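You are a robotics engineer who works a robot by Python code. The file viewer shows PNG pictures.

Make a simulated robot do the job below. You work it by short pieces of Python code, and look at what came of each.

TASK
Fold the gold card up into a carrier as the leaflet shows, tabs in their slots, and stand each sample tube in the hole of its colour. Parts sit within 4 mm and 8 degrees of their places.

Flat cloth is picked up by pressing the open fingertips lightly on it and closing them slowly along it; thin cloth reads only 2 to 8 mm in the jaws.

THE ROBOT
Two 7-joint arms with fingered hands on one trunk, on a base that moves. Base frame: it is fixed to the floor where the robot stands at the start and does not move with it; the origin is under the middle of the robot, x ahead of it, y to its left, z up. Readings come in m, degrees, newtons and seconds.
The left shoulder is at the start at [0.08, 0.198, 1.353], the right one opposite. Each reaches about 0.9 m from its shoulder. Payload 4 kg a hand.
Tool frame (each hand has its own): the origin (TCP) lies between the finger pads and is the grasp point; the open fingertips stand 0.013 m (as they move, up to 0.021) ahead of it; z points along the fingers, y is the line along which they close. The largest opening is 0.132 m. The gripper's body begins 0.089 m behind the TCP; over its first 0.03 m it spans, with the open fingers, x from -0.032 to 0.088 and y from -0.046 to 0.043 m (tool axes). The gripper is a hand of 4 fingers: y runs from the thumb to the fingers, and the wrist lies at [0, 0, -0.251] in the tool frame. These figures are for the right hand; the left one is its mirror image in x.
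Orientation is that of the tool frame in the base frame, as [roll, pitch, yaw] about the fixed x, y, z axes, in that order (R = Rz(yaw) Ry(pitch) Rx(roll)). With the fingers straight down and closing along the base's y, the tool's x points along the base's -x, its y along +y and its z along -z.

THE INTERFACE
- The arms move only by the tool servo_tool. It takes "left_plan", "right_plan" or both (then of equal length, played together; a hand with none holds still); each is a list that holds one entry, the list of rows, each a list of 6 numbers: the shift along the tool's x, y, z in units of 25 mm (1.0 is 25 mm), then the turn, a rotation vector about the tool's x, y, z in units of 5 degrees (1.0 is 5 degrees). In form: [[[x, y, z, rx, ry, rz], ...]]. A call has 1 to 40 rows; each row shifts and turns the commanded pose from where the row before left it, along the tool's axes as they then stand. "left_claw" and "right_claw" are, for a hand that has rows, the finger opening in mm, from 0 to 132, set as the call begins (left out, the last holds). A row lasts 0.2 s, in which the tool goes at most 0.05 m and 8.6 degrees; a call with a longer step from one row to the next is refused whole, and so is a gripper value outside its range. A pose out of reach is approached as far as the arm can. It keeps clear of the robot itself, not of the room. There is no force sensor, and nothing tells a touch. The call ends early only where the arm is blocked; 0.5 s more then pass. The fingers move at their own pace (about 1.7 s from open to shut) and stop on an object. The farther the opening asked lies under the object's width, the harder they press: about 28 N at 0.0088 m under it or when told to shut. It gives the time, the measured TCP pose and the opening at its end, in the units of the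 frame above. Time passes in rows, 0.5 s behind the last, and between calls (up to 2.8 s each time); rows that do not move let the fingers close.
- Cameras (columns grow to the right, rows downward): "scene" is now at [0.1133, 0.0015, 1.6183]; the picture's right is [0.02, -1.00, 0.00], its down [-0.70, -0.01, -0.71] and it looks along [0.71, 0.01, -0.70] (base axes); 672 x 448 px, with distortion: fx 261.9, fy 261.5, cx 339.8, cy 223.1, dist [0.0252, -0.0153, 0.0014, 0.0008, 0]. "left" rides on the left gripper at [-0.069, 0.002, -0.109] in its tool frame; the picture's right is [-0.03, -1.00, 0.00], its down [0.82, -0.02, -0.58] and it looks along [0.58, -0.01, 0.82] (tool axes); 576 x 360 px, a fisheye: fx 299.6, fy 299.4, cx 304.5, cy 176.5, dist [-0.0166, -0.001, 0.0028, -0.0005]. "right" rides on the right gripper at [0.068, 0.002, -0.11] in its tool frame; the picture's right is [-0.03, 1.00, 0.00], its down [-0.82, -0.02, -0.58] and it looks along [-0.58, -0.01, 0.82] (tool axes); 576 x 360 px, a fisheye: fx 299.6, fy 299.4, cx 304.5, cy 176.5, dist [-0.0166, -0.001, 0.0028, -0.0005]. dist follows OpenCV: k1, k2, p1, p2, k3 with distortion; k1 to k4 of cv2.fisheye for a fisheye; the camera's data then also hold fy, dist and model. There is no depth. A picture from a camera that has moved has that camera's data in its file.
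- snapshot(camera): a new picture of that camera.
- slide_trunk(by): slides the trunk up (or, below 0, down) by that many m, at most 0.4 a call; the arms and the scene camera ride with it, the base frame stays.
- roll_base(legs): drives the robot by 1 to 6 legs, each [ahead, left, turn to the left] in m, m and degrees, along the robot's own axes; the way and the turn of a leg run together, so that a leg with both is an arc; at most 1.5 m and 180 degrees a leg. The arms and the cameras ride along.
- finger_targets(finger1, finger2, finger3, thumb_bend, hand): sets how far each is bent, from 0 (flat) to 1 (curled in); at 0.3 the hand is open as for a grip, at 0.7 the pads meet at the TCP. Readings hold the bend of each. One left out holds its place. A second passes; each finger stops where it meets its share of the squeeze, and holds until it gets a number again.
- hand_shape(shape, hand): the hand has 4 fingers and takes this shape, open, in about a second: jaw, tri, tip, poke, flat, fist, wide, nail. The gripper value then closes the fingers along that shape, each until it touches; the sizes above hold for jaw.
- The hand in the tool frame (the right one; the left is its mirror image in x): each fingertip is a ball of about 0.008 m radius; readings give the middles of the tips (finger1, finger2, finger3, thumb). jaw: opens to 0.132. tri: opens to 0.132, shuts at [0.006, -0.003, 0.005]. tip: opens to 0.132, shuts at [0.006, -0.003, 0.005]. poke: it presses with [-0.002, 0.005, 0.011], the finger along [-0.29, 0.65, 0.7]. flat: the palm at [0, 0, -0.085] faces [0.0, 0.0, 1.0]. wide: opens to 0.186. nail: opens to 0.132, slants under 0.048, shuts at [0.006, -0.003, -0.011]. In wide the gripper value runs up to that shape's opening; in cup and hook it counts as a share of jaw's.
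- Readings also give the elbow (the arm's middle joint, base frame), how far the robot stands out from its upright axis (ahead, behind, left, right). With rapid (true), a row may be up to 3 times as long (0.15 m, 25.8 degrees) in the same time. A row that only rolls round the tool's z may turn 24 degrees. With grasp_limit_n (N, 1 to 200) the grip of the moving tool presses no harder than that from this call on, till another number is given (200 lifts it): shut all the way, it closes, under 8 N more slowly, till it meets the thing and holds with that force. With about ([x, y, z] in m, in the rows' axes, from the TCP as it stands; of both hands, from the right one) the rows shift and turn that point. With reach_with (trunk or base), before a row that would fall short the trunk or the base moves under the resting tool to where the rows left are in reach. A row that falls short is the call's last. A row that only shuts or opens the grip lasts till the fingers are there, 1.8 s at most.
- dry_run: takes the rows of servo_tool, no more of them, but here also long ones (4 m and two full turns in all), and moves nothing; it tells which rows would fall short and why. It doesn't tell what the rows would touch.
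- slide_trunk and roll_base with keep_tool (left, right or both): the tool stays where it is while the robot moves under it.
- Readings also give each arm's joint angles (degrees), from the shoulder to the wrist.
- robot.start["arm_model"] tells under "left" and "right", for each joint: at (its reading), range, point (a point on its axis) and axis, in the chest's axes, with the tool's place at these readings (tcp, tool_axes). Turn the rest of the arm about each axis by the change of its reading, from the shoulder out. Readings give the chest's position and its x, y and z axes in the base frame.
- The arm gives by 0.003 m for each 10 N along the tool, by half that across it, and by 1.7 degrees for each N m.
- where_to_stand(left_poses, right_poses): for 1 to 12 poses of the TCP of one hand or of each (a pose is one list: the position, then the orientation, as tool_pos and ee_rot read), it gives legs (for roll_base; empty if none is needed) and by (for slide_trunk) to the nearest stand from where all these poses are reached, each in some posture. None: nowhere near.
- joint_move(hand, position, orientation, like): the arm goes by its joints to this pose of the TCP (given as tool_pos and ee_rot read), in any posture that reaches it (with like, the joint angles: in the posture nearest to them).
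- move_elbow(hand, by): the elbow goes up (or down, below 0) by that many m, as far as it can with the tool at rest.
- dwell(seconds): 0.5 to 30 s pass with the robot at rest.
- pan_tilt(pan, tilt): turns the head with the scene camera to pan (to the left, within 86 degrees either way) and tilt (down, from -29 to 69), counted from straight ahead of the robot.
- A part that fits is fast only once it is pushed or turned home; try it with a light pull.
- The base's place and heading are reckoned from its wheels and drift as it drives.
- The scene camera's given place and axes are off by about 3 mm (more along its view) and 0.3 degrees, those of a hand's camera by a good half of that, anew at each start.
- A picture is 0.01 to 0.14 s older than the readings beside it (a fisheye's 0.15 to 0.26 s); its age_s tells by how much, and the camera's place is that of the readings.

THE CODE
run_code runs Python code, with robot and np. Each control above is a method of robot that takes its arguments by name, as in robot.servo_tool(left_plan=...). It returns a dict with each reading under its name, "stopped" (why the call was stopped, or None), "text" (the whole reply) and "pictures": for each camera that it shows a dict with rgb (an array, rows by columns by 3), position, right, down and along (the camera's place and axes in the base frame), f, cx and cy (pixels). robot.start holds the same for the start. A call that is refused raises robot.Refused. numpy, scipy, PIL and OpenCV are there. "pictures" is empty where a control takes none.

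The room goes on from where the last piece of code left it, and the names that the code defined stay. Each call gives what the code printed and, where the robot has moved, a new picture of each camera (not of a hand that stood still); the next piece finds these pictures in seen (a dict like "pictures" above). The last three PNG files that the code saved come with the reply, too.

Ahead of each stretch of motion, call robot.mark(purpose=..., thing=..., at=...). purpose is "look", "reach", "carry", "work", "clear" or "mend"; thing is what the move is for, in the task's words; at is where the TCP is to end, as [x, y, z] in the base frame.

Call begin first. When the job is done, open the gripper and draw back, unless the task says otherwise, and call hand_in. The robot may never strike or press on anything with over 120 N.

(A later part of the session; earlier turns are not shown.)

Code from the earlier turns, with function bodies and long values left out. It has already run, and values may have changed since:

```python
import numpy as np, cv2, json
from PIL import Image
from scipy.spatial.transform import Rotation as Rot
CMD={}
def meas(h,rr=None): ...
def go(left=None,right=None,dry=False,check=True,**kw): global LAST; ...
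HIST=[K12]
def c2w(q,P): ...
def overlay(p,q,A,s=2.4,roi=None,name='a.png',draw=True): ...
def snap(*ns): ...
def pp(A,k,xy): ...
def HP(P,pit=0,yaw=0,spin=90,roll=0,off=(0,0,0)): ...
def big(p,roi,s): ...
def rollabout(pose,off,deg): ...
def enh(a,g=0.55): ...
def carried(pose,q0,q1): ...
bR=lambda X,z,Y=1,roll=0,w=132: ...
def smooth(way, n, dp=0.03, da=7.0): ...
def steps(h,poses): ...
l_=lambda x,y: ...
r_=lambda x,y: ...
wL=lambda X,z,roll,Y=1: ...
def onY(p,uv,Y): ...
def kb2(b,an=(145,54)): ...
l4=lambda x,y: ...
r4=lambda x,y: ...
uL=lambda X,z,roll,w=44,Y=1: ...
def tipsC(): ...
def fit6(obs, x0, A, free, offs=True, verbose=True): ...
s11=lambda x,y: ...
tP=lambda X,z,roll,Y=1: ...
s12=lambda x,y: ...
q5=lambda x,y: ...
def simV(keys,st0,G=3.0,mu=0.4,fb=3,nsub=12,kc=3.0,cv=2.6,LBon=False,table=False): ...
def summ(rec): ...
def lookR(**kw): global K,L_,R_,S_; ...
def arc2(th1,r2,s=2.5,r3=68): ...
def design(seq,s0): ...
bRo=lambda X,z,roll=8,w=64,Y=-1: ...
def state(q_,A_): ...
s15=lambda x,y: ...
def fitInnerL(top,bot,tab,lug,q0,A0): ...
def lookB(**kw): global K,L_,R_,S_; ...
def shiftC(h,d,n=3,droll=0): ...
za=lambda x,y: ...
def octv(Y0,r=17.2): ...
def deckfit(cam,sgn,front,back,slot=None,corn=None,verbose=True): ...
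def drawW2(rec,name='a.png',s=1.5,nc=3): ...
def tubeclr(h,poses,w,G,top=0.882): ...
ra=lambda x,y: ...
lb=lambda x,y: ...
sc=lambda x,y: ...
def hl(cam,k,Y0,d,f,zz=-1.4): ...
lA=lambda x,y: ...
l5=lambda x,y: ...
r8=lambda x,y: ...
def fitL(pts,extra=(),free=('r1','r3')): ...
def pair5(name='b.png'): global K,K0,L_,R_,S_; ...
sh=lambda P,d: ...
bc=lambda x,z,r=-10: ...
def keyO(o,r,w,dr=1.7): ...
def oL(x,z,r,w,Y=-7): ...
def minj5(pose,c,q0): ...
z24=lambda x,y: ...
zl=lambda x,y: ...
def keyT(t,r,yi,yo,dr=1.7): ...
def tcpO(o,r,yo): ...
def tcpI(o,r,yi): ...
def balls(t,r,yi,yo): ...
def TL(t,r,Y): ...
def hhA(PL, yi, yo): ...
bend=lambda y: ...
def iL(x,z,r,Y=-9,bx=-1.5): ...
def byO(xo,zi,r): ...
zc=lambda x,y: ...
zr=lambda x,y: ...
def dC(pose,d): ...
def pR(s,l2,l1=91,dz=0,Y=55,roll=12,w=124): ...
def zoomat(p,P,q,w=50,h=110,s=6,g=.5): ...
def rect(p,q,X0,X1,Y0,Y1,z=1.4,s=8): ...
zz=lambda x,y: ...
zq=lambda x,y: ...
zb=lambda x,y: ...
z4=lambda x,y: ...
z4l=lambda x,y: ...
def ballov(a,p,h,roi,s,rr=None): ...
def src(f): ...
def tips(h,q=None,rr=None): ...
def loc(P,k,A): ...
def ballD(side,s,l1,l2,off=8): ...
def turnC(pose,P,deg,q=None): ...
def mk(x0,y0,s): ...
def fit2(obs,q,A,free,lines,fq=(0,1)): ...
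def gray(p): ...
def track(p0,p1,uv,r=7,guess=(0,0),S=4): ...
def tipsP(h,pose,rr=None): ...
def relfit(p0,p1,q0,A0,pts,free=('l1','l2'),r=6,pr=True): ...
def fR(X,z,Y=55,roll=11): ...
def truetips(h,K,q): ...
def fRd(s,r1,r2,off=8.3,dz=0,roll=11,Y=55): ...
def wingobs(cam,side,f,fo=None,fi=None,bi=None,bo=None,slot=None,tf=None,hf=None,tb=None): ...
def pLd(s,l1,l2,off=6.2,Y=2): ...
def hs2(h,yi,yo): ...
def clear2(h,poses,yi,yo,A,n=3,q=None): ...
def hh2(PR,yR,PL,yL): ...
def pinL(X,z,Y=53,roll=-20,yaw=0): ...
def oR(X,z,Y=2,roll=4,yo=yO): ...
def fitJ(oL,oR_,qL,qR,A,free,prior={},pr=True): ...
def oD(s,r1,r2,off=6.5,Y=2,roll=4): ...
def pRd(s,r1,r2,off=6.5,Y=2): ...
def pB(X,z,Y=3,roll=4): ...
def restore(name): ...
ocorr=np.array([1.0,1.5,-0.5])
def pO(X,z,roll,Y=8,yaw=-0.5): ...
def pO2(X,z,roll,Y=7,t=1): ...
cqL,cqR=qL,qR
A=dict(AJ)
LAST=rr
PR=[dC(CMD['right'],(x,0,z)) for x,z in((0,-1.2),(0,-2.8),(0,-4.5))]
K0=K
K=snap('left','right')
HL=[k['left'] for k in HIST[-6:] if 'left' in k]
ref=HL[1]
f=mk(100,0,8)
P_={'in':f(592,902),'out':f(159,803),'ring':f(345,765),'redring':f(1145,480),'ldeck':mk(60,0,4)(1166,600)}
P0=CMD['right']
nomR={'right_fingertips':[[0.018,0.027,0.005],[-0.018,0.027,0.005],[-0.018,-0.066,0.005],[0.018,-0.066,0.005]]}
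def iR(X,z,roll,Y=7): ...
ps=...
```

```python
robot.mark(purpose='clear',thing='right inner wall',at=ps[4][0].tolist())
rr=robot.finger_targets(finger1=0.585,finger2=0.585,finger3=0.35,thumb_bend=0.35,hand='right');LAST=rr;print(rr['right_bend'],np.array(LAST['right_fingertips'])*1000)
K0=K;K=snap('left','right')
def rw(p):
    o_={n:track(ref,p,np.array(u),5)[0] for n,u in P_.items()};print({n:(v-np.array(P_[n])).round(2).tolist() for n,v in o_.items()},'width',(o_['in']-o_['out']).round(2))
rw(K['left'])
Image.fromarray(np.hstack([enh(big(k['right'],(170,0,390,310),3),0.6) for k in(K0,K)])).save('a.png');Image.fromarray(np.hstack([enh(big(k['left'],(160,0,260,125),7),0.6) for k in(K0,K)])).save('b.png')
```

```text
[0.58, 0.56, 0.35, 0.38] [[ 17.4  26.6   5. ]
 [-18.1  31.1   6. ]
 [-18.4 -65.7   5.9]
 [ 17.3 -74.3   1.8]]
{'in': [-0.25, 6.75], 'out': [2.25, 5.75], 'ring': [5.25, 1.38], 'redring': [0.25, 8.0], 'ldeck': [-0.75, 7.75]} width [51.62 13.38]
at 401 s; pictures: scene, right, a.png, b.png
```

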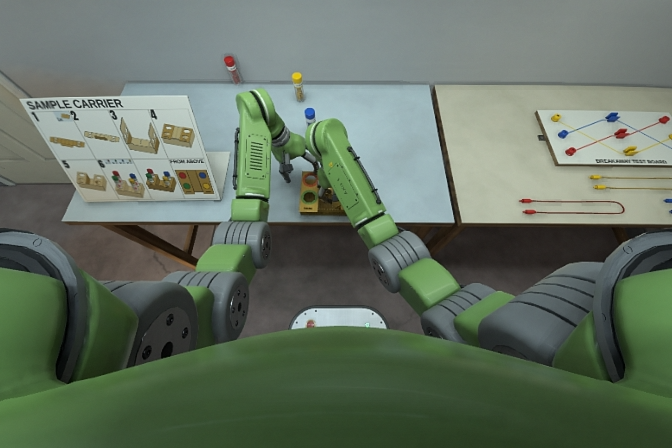

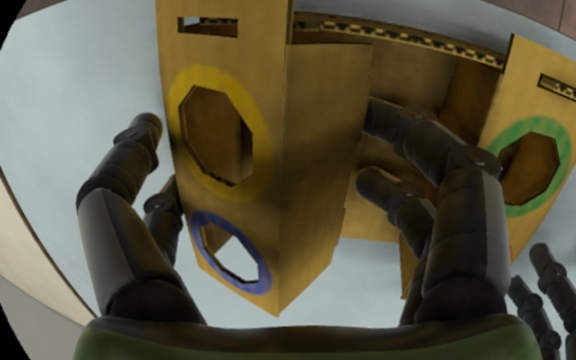

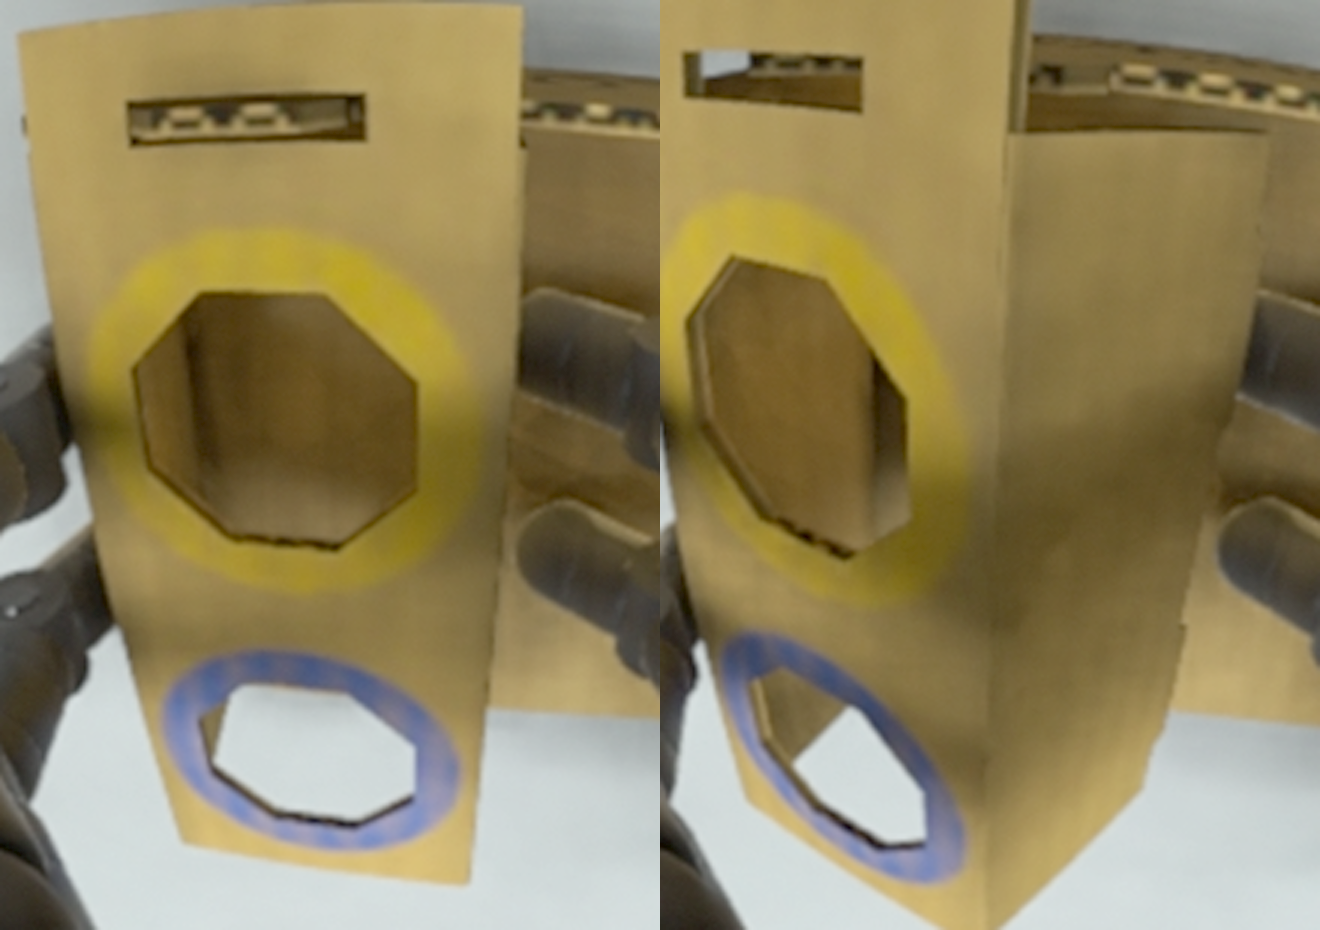

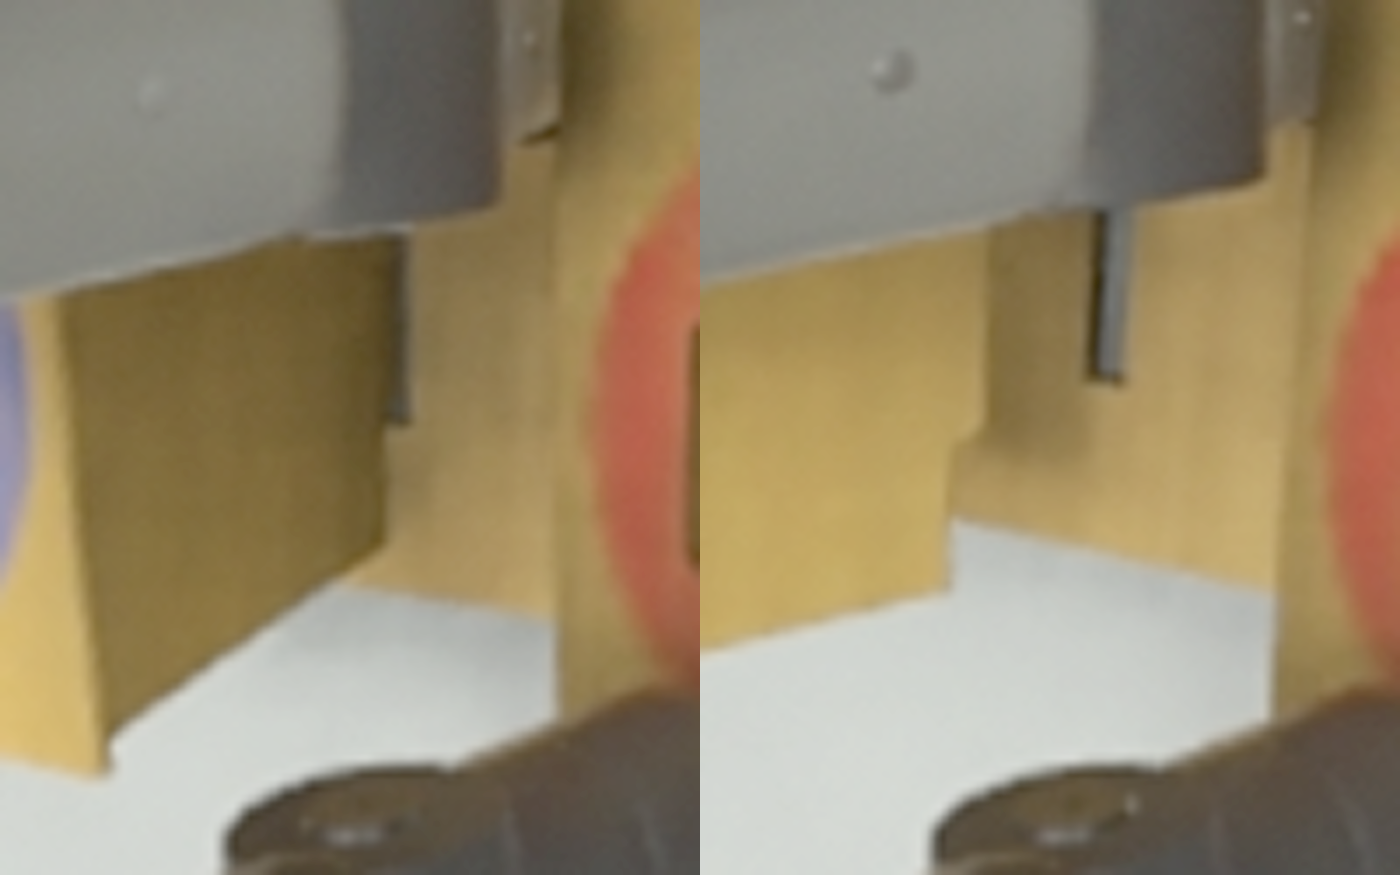

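```python
Rc=K['right'];Lc=K['left']
Image.fromarray(enh(big(Rc,(0,0,576,360),2.4),0.7)).save('a.png');Image.fromarray(enh(big(Lc,(40,0,400,200),4),0.7)).save('b.png')
print(LAST['left_bend'],LAST['left_fingertips'],LAST['left_tool_pos'],CMD['left'][0].round(4))
Image.fromarray(np.vstack([enh(big(HIST[i]['right'],(190,10,350,70),8),0.6) for i in(-7,-6,-4,-2)])).save('c.png')
```

```text
[0.6, 0.61, 0.33, 0.35] [[-0.0174, 0.0216, 0.0091], [0.0181, 0.0221, 0.0046], [0.0177, -0.0691, 0.0047], [-0.0184, -0.0722, 0.0049]] [1.2235, -0.4548, 0.8367] [ 1.2252 -0.4572  0.8277]
at 401 s; pictures: a.png, b.png, c.png
```

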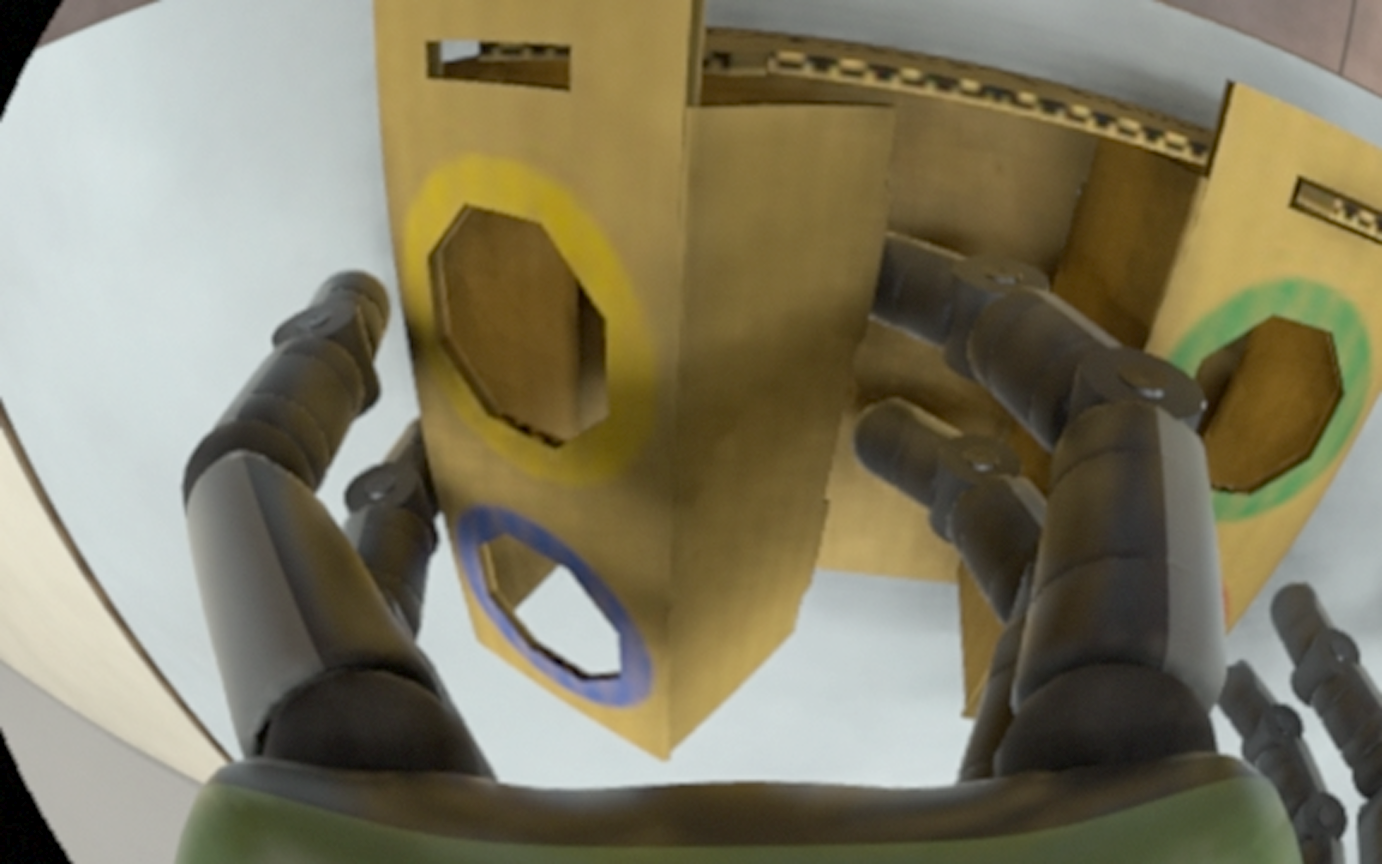

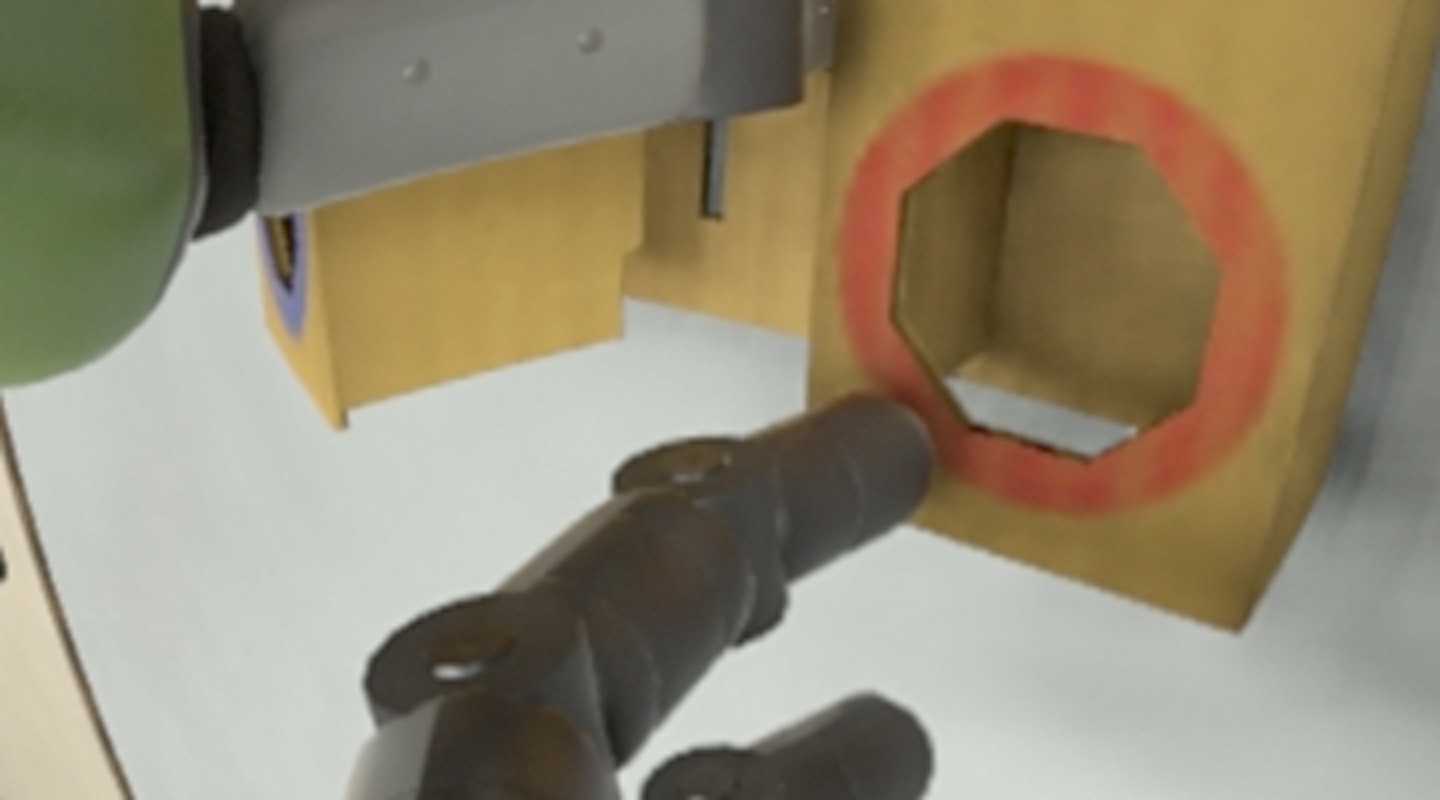

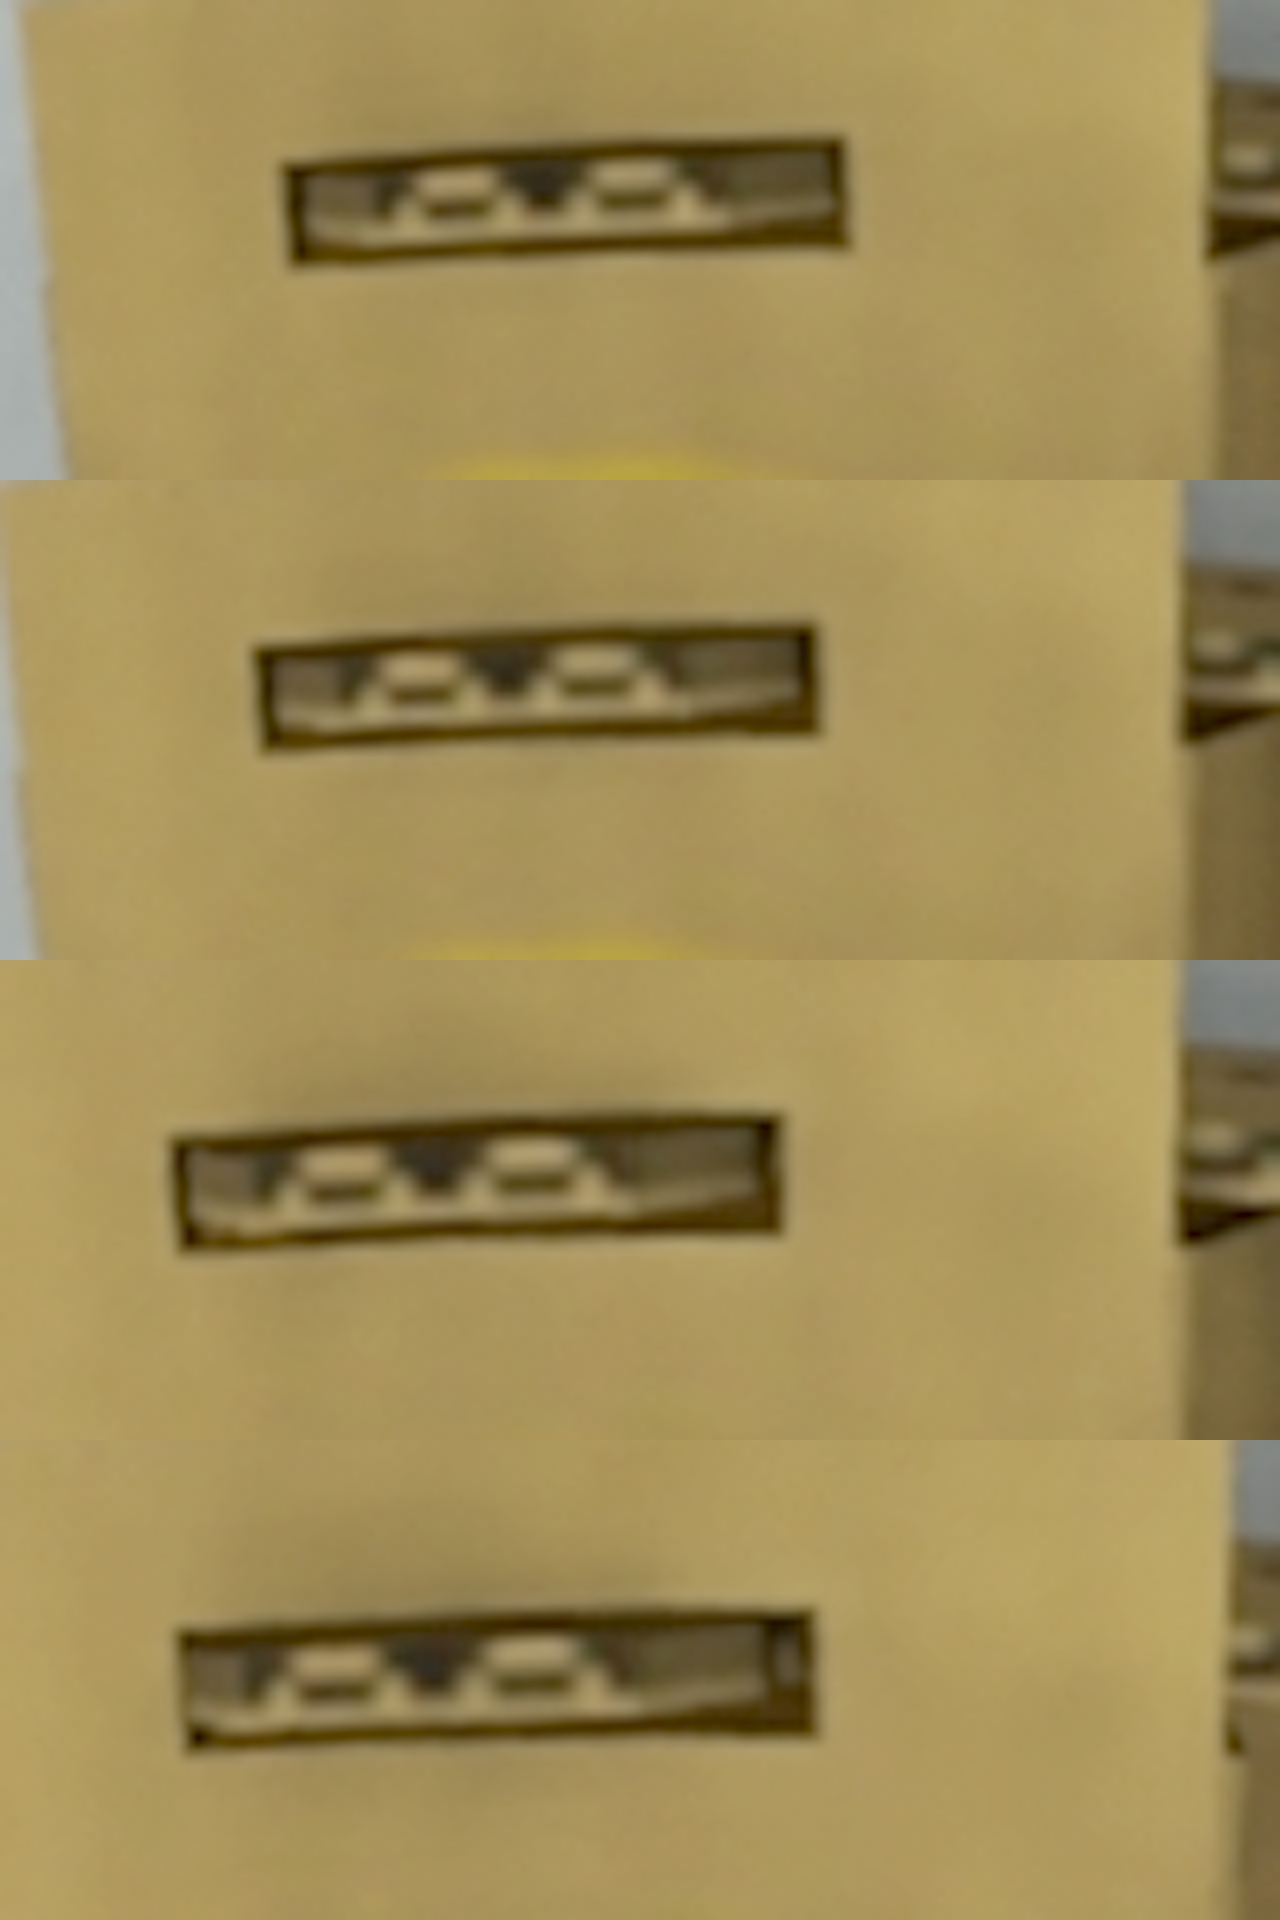

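```python
f=mk(40,0,4)
o=wingobs(Rc,'r',z24,bi=(667,762),bo=(478,640),slot=[(571,45),(426,41),(428,79),(571,90)],tf=(893,106),tb=(793,629))
o+=wingobs(Rc,'l',z24,fi=(1234,82),bi=(965,716))
o+=[(Rc,'l2',(39.5,-67.5,-1.2),z24(1299,176)),(Rc,'l2',(39.5,-62.5,-1.2),z24(1289,205)),(Rc,'l3',(43.5,57,-1.2),z24(960,557)),(Rc,'l2',(26.85,-28.5,-1.2),z24(1258,404))]
ol=[(Lc,'r2',(54.5,63.5,-1.2),f(341,431)),(Lc,'r3',(43.5,57,-1.2),f(622,337)),(Lc,'base',(24,46.5,1.2),f(712,219)),(Lc,'r2',(-1,63.5,-1.2),f(267,324)),
    (Lc,'r3',(46.5,44,-1.2),f(642,246)),(Lc,'l2',(-1,63.5,-1.2),f(1240,633)),(Lc,'l1',(0,63.5,-1.2),f(1318,487))]
A.update(r1=63,r2=92,r3=77)
q0L=list(cqL);q0R=list(cqR)
for q in(q0L,q0R): q[2]-=4.5;q[0]-=0.004;q[1]-=0.002
qL,qR,AJ=fitJ(ol,o,q0L,q0R,A,['r1','r2','r3','l1'],prior={'l1':(91,.5)})
tt=truetips('right',K,qR);print(tt.round(1),loc(tt[2:],'r1',AJ).round(1),loc(tt[:2],'r3',AJ).round(1));print(pp(AJ,'r3',(46.5,30)).round(1),pp(AJ,'r3',(0,30)).round(1));print(truetips('left',K,qL).round(1))
overlay(Rc,qR,AJ,name='a.png');overlay(Lc,qL,AJ,4,(40,0,400,200),name='b.png');
```

```text
[ 0.8216  0.0848 -0.7189  0.7825] [ 0.8237  0.0824 -0.4144  0.7825] {'e': 89.0, 'r1': 67.3, 'r2': 88.4, 'r3': 81.0, 'l1': 90.6, 'l2': 88.4, 'l3': 91.0} [[-3.1, 0.9], [-0.0, -1.3], [-1.0, -0.0], [-1.6, 0.6], [-0.1, -0.4], [0.9, 2.0], [0.6, -0.5], [-0.9, -0.3], [-0.9, -1.2], [-0.1, 3.0], [1.3, -1.3], [0.1, 0.4], [1.1, 0.6], [0.8, -0.3], [-0.1, -0.1], [0.1, -1.8], [0.8, 2.6], [-1.0, -1.6], [-0.8, -0.4], [-1.8, 4.2], [3.4, 2.9]]
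[[ 17.4 -24.9  14.8]
 [  9.6  10.   13.2]
 [105.3  19.7  24.2]
 [116.8 -15.   29.4]] [[ 33.2  19.7  16.8]
 [ 42.4 -15.   25.4]] [[ 55.5 -24.9  -3.2]
 [ 61.1  10.    2.4]]
[[19.6 30.  24.1]] [[45.1 30.  63. ]]
[[ -32.3   52.9   52.6]
 [ -37.9   88.    56.8]
 [-122.1   76.8   23.7]
 [-120.4   40.6   22.6]]
at 401 s; pictures: a.png, b.png
```

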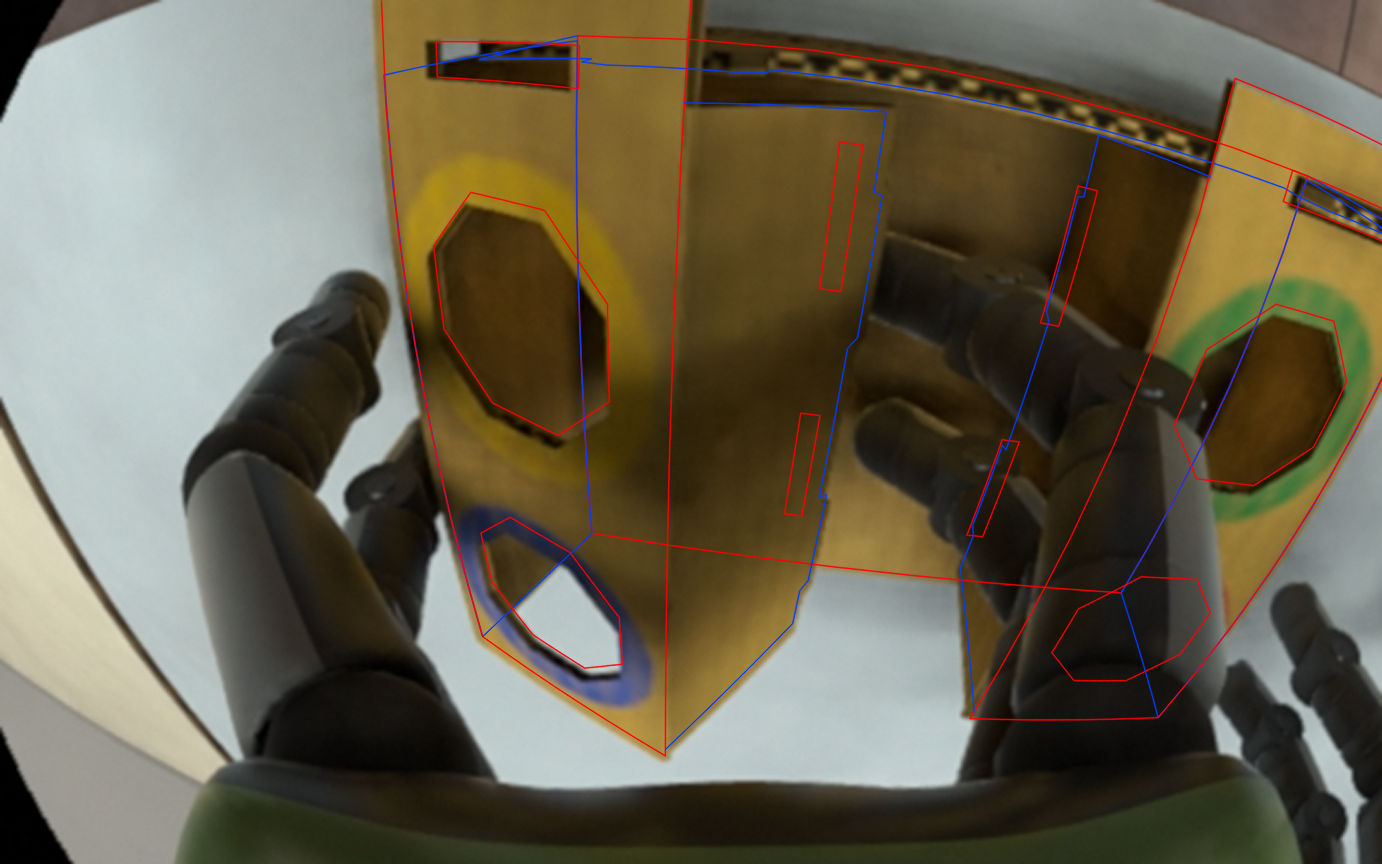

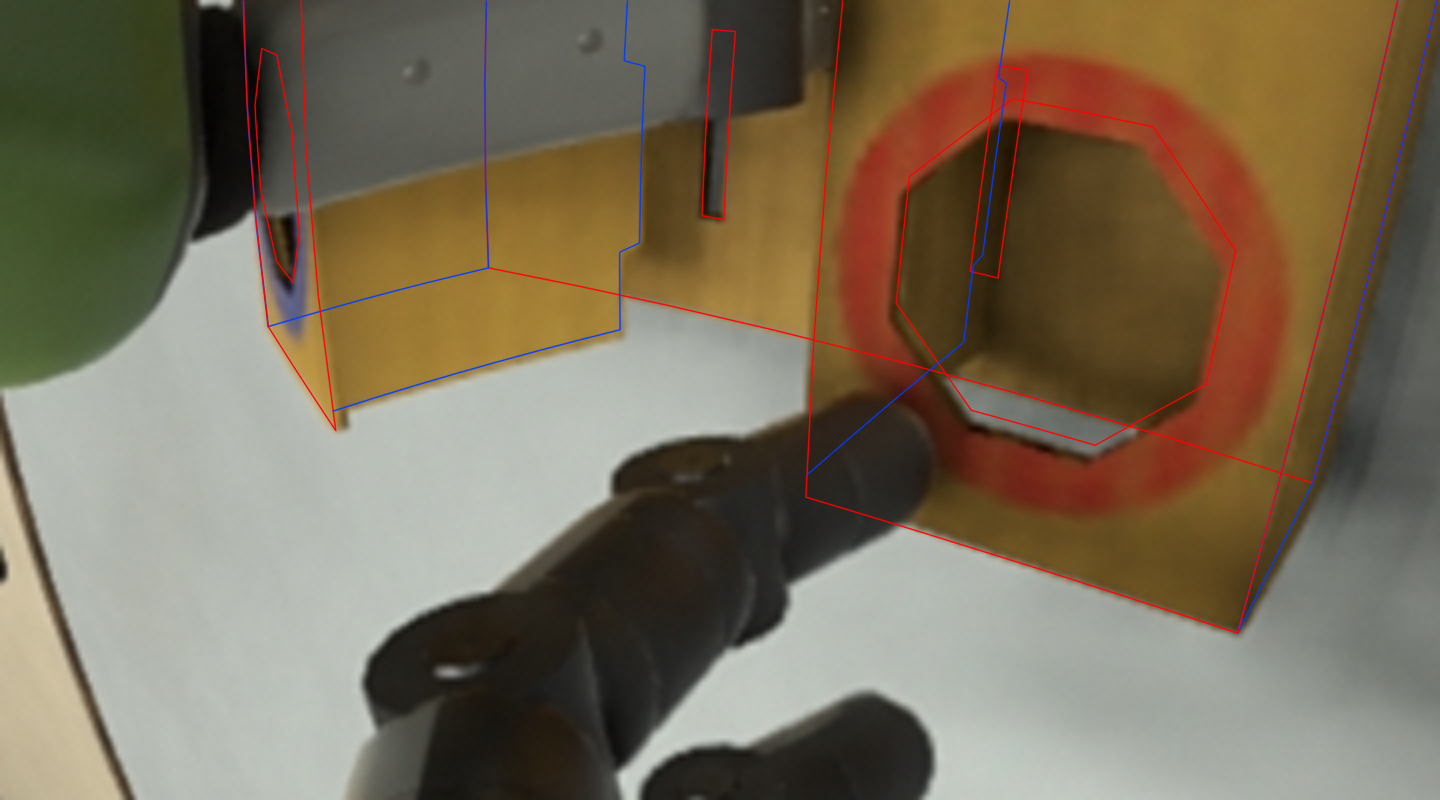

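```python
cqL,cqR=qL,qR;A=dict(AJ);cq=cqR
print(tipsP('right',CMD['right']).round(1),tt.round(1))
def tR(Xi,zi,roll,Y=8,yaw=0,y=0.029): return HP(np.array([Xi,Y,zi])-ocorr,0,yaw,90,roll,off=(-0.018,y,0.005))
ps=[tR(10,14.5,-5,9.5,3.5),tR(7.5,17,-3,9,1),tR(6,23,-1,8.5,0),tR(7,31,0),tR(13,37,0),tR(20,38,0)]
steps('right',ps);print([tipsP('right',p)[[0,2,3]][:,[0,2]].round(0).tolist() for p in ps])
clear2('right',ps,29,66,dict(A,r1=66,r2=92,r3=77),5);hh2(ps,(29,66),[meas('left')],(23.5,68));go(right=ps,dry=True);
```

```text
[[ 16.9 -25.6  15.8]
 [  9.2   9.4  14.3]
 [104.8  18.9  26.2]
 [116.2 -15.8  31.3]] [[ 17.4 -24.9  14.8]
 [  9.6  10.   13.2]
 [105.3  19.7  24.2]
 [116.8 -15.   29.4]]
right mm [4, 4, 5, 8, 8, 7] deg [2.9, 3.2, 2.2, 1.0, 0.0, 0.0]
[[[14.0, 15.0], [103.0, 22.0], [114.0, 27.0]], [[10.0, 18.0], [101.0, 22.0], [110.0, 26.0]], [[7.0, 24.0], [100.0, 24.0], [108.0, 29.0]], [[8.0, 31.0], [101.0, 31.0], [109.0, 35.0]], [[14.0, 37.0], [107.0, 37.0], [115.0, 41.0]], [[21.0, 38.0], [114.0, 38.0], [122.0, 42.0]]]
0 f3.3/r2 -5.9, f3.3/r1 -5.5, th.3/r1 -3.8, th.3/r2 -3.7, f1.1/r3 1.0
1 f3.3/r2 -7.3, th.3/r2 -6.8, f3.3/r1 -6.8, th.3/r1 -6.8, f1.0/r3 3.5
2 f3.3/r1 -7.0, th.3/r2 -7.0, f3.3/r2 -6.8, th.3/r1 -6.8, f1.0/r3 4.6
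3 f3.2/r1 -4.7, th.2/r2 -4.7, f3.2/r2 -4.6, th.2/r1 -4.4, f1.0/r3 6.5
4 f3.1/r1 2.1, th.1/r2 2.1, f3.1/r2 2.1, th.1/r1 2.2, f1.0/r3 5.0
5 f1.0/r3 -0.2, f2.0/r3 -0.1, f3.1/r1 9.1, th.1/r2 9.1, f3.1/r2 9.1
0:palm/f1.8 29 | 1:palm/f1.8 29 | 2:palm/f1.8 32 | 3:f2.8/f1.4 33 | 4:f2.8/f1.5 35 | 5:f2.8/f1.5 39
every row is in reach
right fingertips at the last pose, as now bent (base frame): [[1.249, -0.579, 0.821], [1.264, -0.546, 0.82], [1.348, -0.589, 0.821], [1.339, -0.625, 0.824]]
at 401 s; pictures: scene
```

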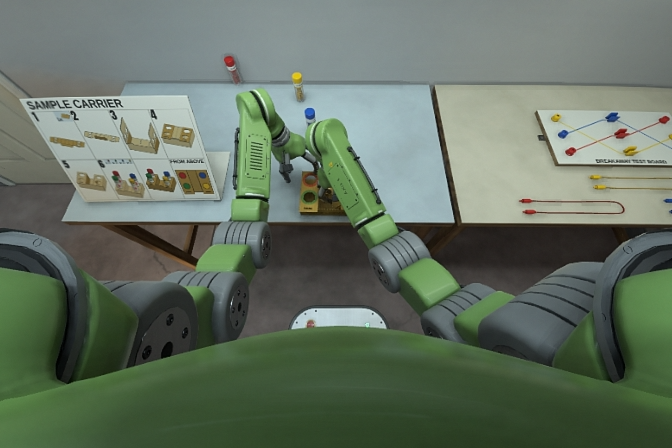

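```python
P0=CMD['right'];pv=np.array([106,20,42.]);T,R=P0;offv=R.T@(c2w(cq,pv)[0]-T)
yaw0=np.degrees(Rot.from_matrix(rollabout(P0,offv,7)[1]@tR(0,0,0)[1].T).as_rotvec());print(yaw0.round(1))
def st(t,r,d): return dC(rollabout(turnC(P0,pv,-yaw0[2]*t),offv,r),d)
ps=[st(.6,0,(-1,-1,0)),st(1,1.5,(-2,-2,0)),st(1,4.5,(-2,-4,1)),st(1,7,(-1,-6,4)),tR(14,35,0,9),tR(19,38,0)]
steps('right',ps);print([tipsP('right',p)[[0,1,2]].round(0).tolist() for p in ps])
clear2('right',ps,29,66,dict(A,r1=67,r2=92,r3=77),5)
robot.mark(purpose='mend',thing='right side wall: it sprang open, fold it up again',at=ps[-1][0].tolist())
go(right=ps)
rr=robot.finger_targets(finger3=0.44,thumb_bend=0.44,hand='right');LAST=rr;print(rr['right_bend'],np.array(LAST['right_fingertips'])*1000)
K=snap('left','right');A.update(r1=69,r2=92,r3=78)
print(truetips('right',K,cqR).round(1),LAST['left_bend'])
overlay(K['right'],cqR,A,name='a.png');overlay(K['left'],cqL,A,4,(40,0,400,200),name='b.png');
```

```text
[ 0.6 -0.3  5.5]
right mm [4, 3, 5, 6, 9, 6] deg [3.3, 2.7, 3.0, 2.5, 0.1, 0.0]
[[[13.0, -21.0, 16.0], [8.0, 14.0, 14.0], [104.0, 18.0, 26.0]], [[10.0, -19.0, 18.0], [6.0, 17.0, 17.0], [102.0, 17.0, 26.0]], [[9.0, -21.0, 24.0], [5.0, 15.0, 23.0], [101.0, 15.0, 27.0]], [[9.0, -23.0, 31.0], [5.0, 13.0, 30.0], [102.0, 13.0, 30.0]], [[15.0, -28.0, 35.0], [11.0, 8.0, 34.0], [108.0, 8.0, 35.0]], [[20.0, -29.0, 38.0], [16.0, 7.0, 37.0], [113.0, 7.0, 38.0]]]
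0 f3.3/r2 -4.1, f3.3/r1 -4.0, th.3/r2 -3.0, th.3/r1 -3.0, f1.0/r3 0.3
1 th.3/r1 -4.8, th.3/r2 -4.8, f3.3/r1 -4.7, f3.3/r2 -4.7, f1.0/r3 1.8
2 f3.2/r2 -4.7, f3.2/r1 -4.6, th.2/r2 -4.5, th.2/r1 -4.3, f1.0/r3 2.6
3 th.2/r1 -3.4, th.2/r2 -3.4, f3.2/r2 -3.3, f3.2/r1 -3.3, f1.0/r3 5.7
4 f2.0/r3 3.1, f1.0/r3 3.2, th.1/r2 3.4, f3.1/r1 3.4, th.1/r1 3.4
5 f1.0/r3 0.7, f2.0/r3 0.7, f3.1/r1 8.8, th.1/r2 8.8, f3.1/r2 8.8
t 402.8 stopped None
  left pos [ 1.2233 -0.4547  0.8366] err mm [-1.9  2.5  8.9] deg [-0.8 -1.  -0. ] w 0.0795 q [-1.1, 17.8, 20.2, 71.3, 152.1, 134.0, 54.3]
  right pos [ 1.2801 -0.5751  0.826 ] err mm [-0.6  0.7  0. ] deg [0.1 0.  0.2] w 0.0843 q [-25.0, 3.8, 39.5, 66.4, 125.1, 141.3, 60.6]
NOTE ["right joints allow a turn about the tool's z of: [120.0, -250.0]"]
[0.61, 0.58, 0.41, 0.49] [[ 18.6  24.2   2.2]
 [-18.2  26.    4.3]
 [-18.3 -55.5   5.5]
 [ 18.8 -42.2   5.8]]
[[ 22.3 -30.4  40.9]
 [ 20.3   6.4  38.9]
 [101.8   7.   38. ]
 [ 88.7 -30.2  37.5]] [0.6, 0.61, 0.33, 0.35]
at 404 s; pictures: scene, right, a.png, b.png
```

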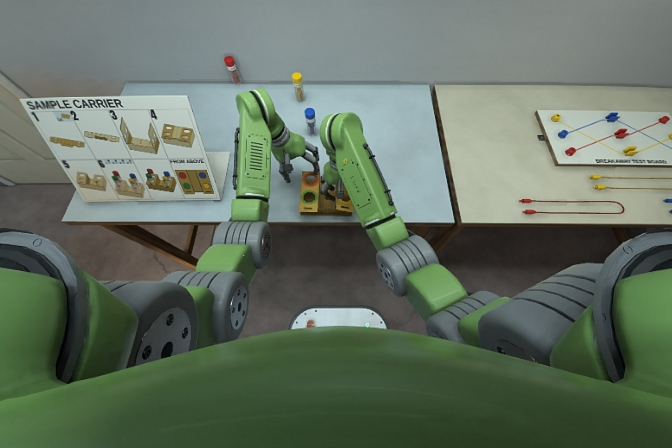

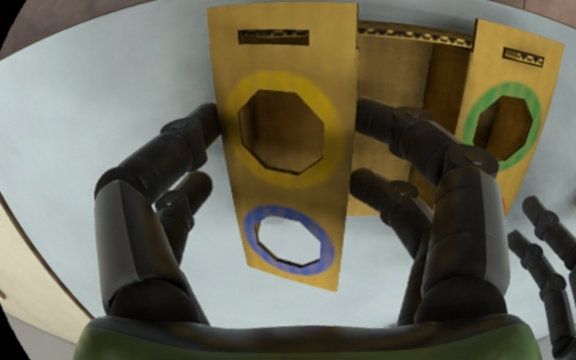

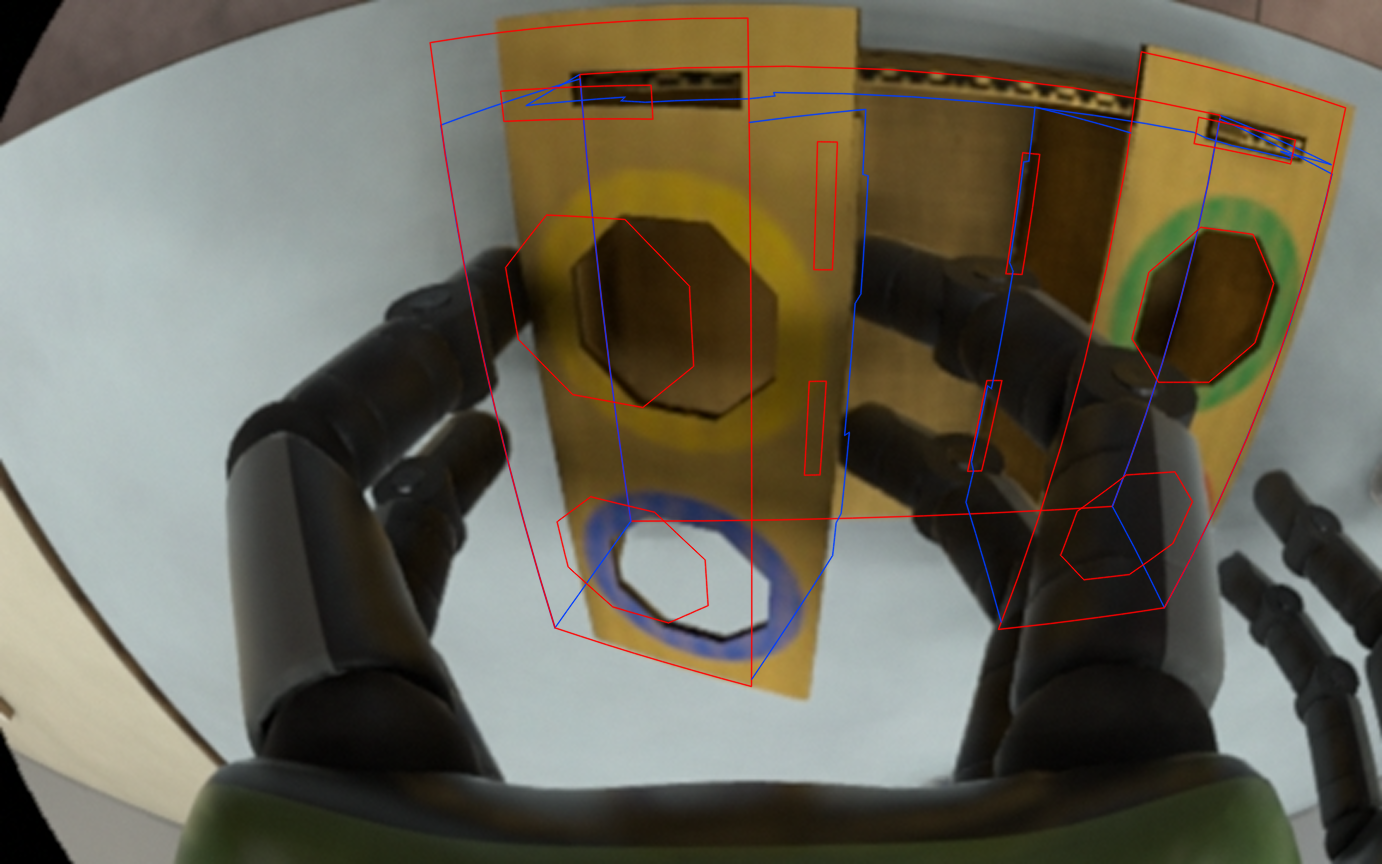

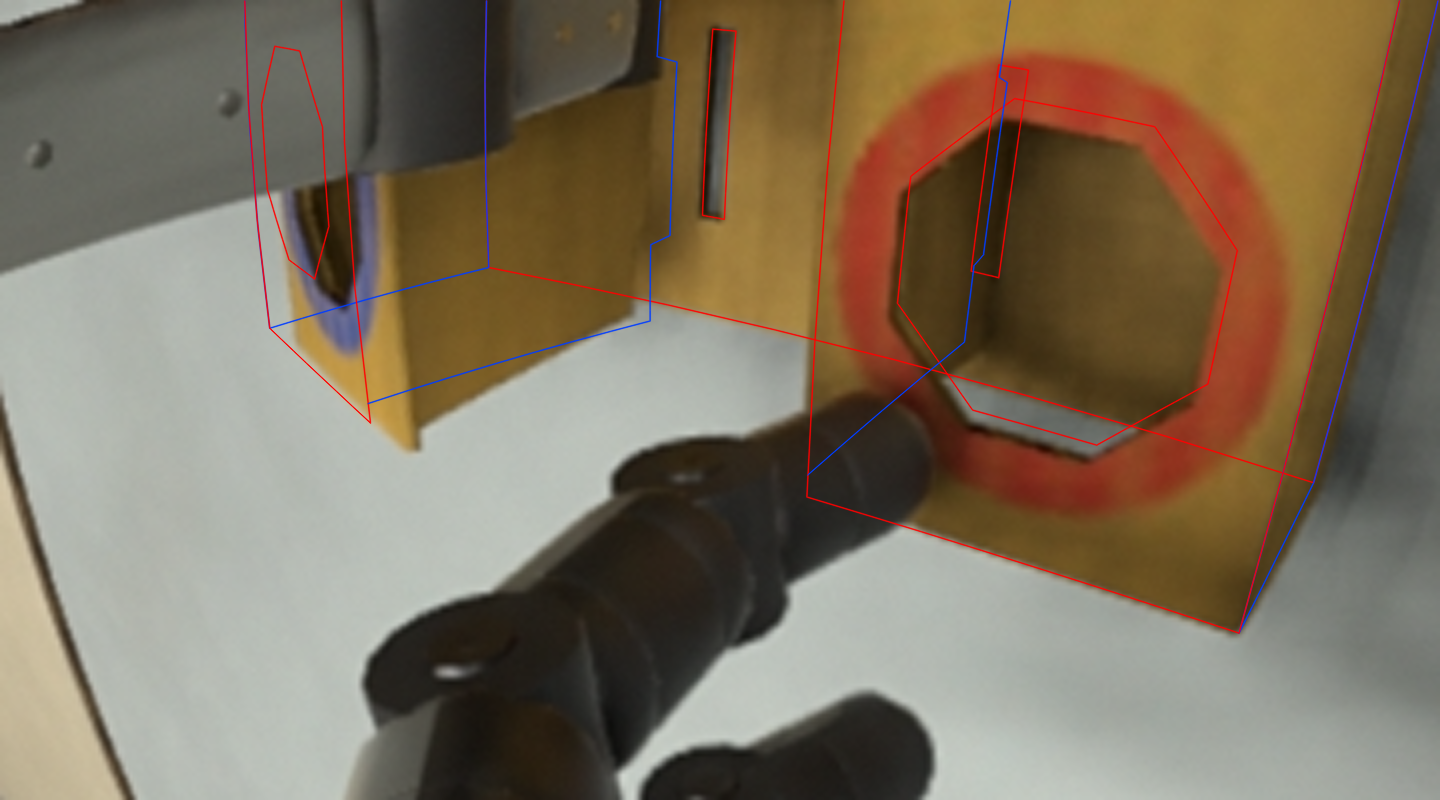

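```python
rr=robot.dwell(seconds=2);LAST=rr;print(rr['right_bend'],np.array(LAST['right_fingertips'])*1000)
K0=K;K=snap('left','right')
print(truetips('right',K,cqR).round(1),LAST['left_bend'])
Image.fromarray(enh(big(K['right'],(0,0,576,360),2.4),0.7)).save('a.png');Image.fromarray(enh(big(K['left'],(40,0,400,200),4),0.7)).save('b.png')
```

```text
[0.61, 0.58, 0.41, 0.49] [[ 17.1  22.6   3.2]
 [-18.2  26.    4.3]
 [-18.3 -55.5   5.5]
 [ 18.8 -42.2   5.8]]
[[ 23.8 -28.8  39.8]
 [ 20.1   6.4  38.8]
 [101.6   7.1  37.9]
 [ 88.6 -30.1  37.4]] [0.6, 0.61, 0.33, 0.35]
at 406 s; pictures: scene, a.png, b.png
```

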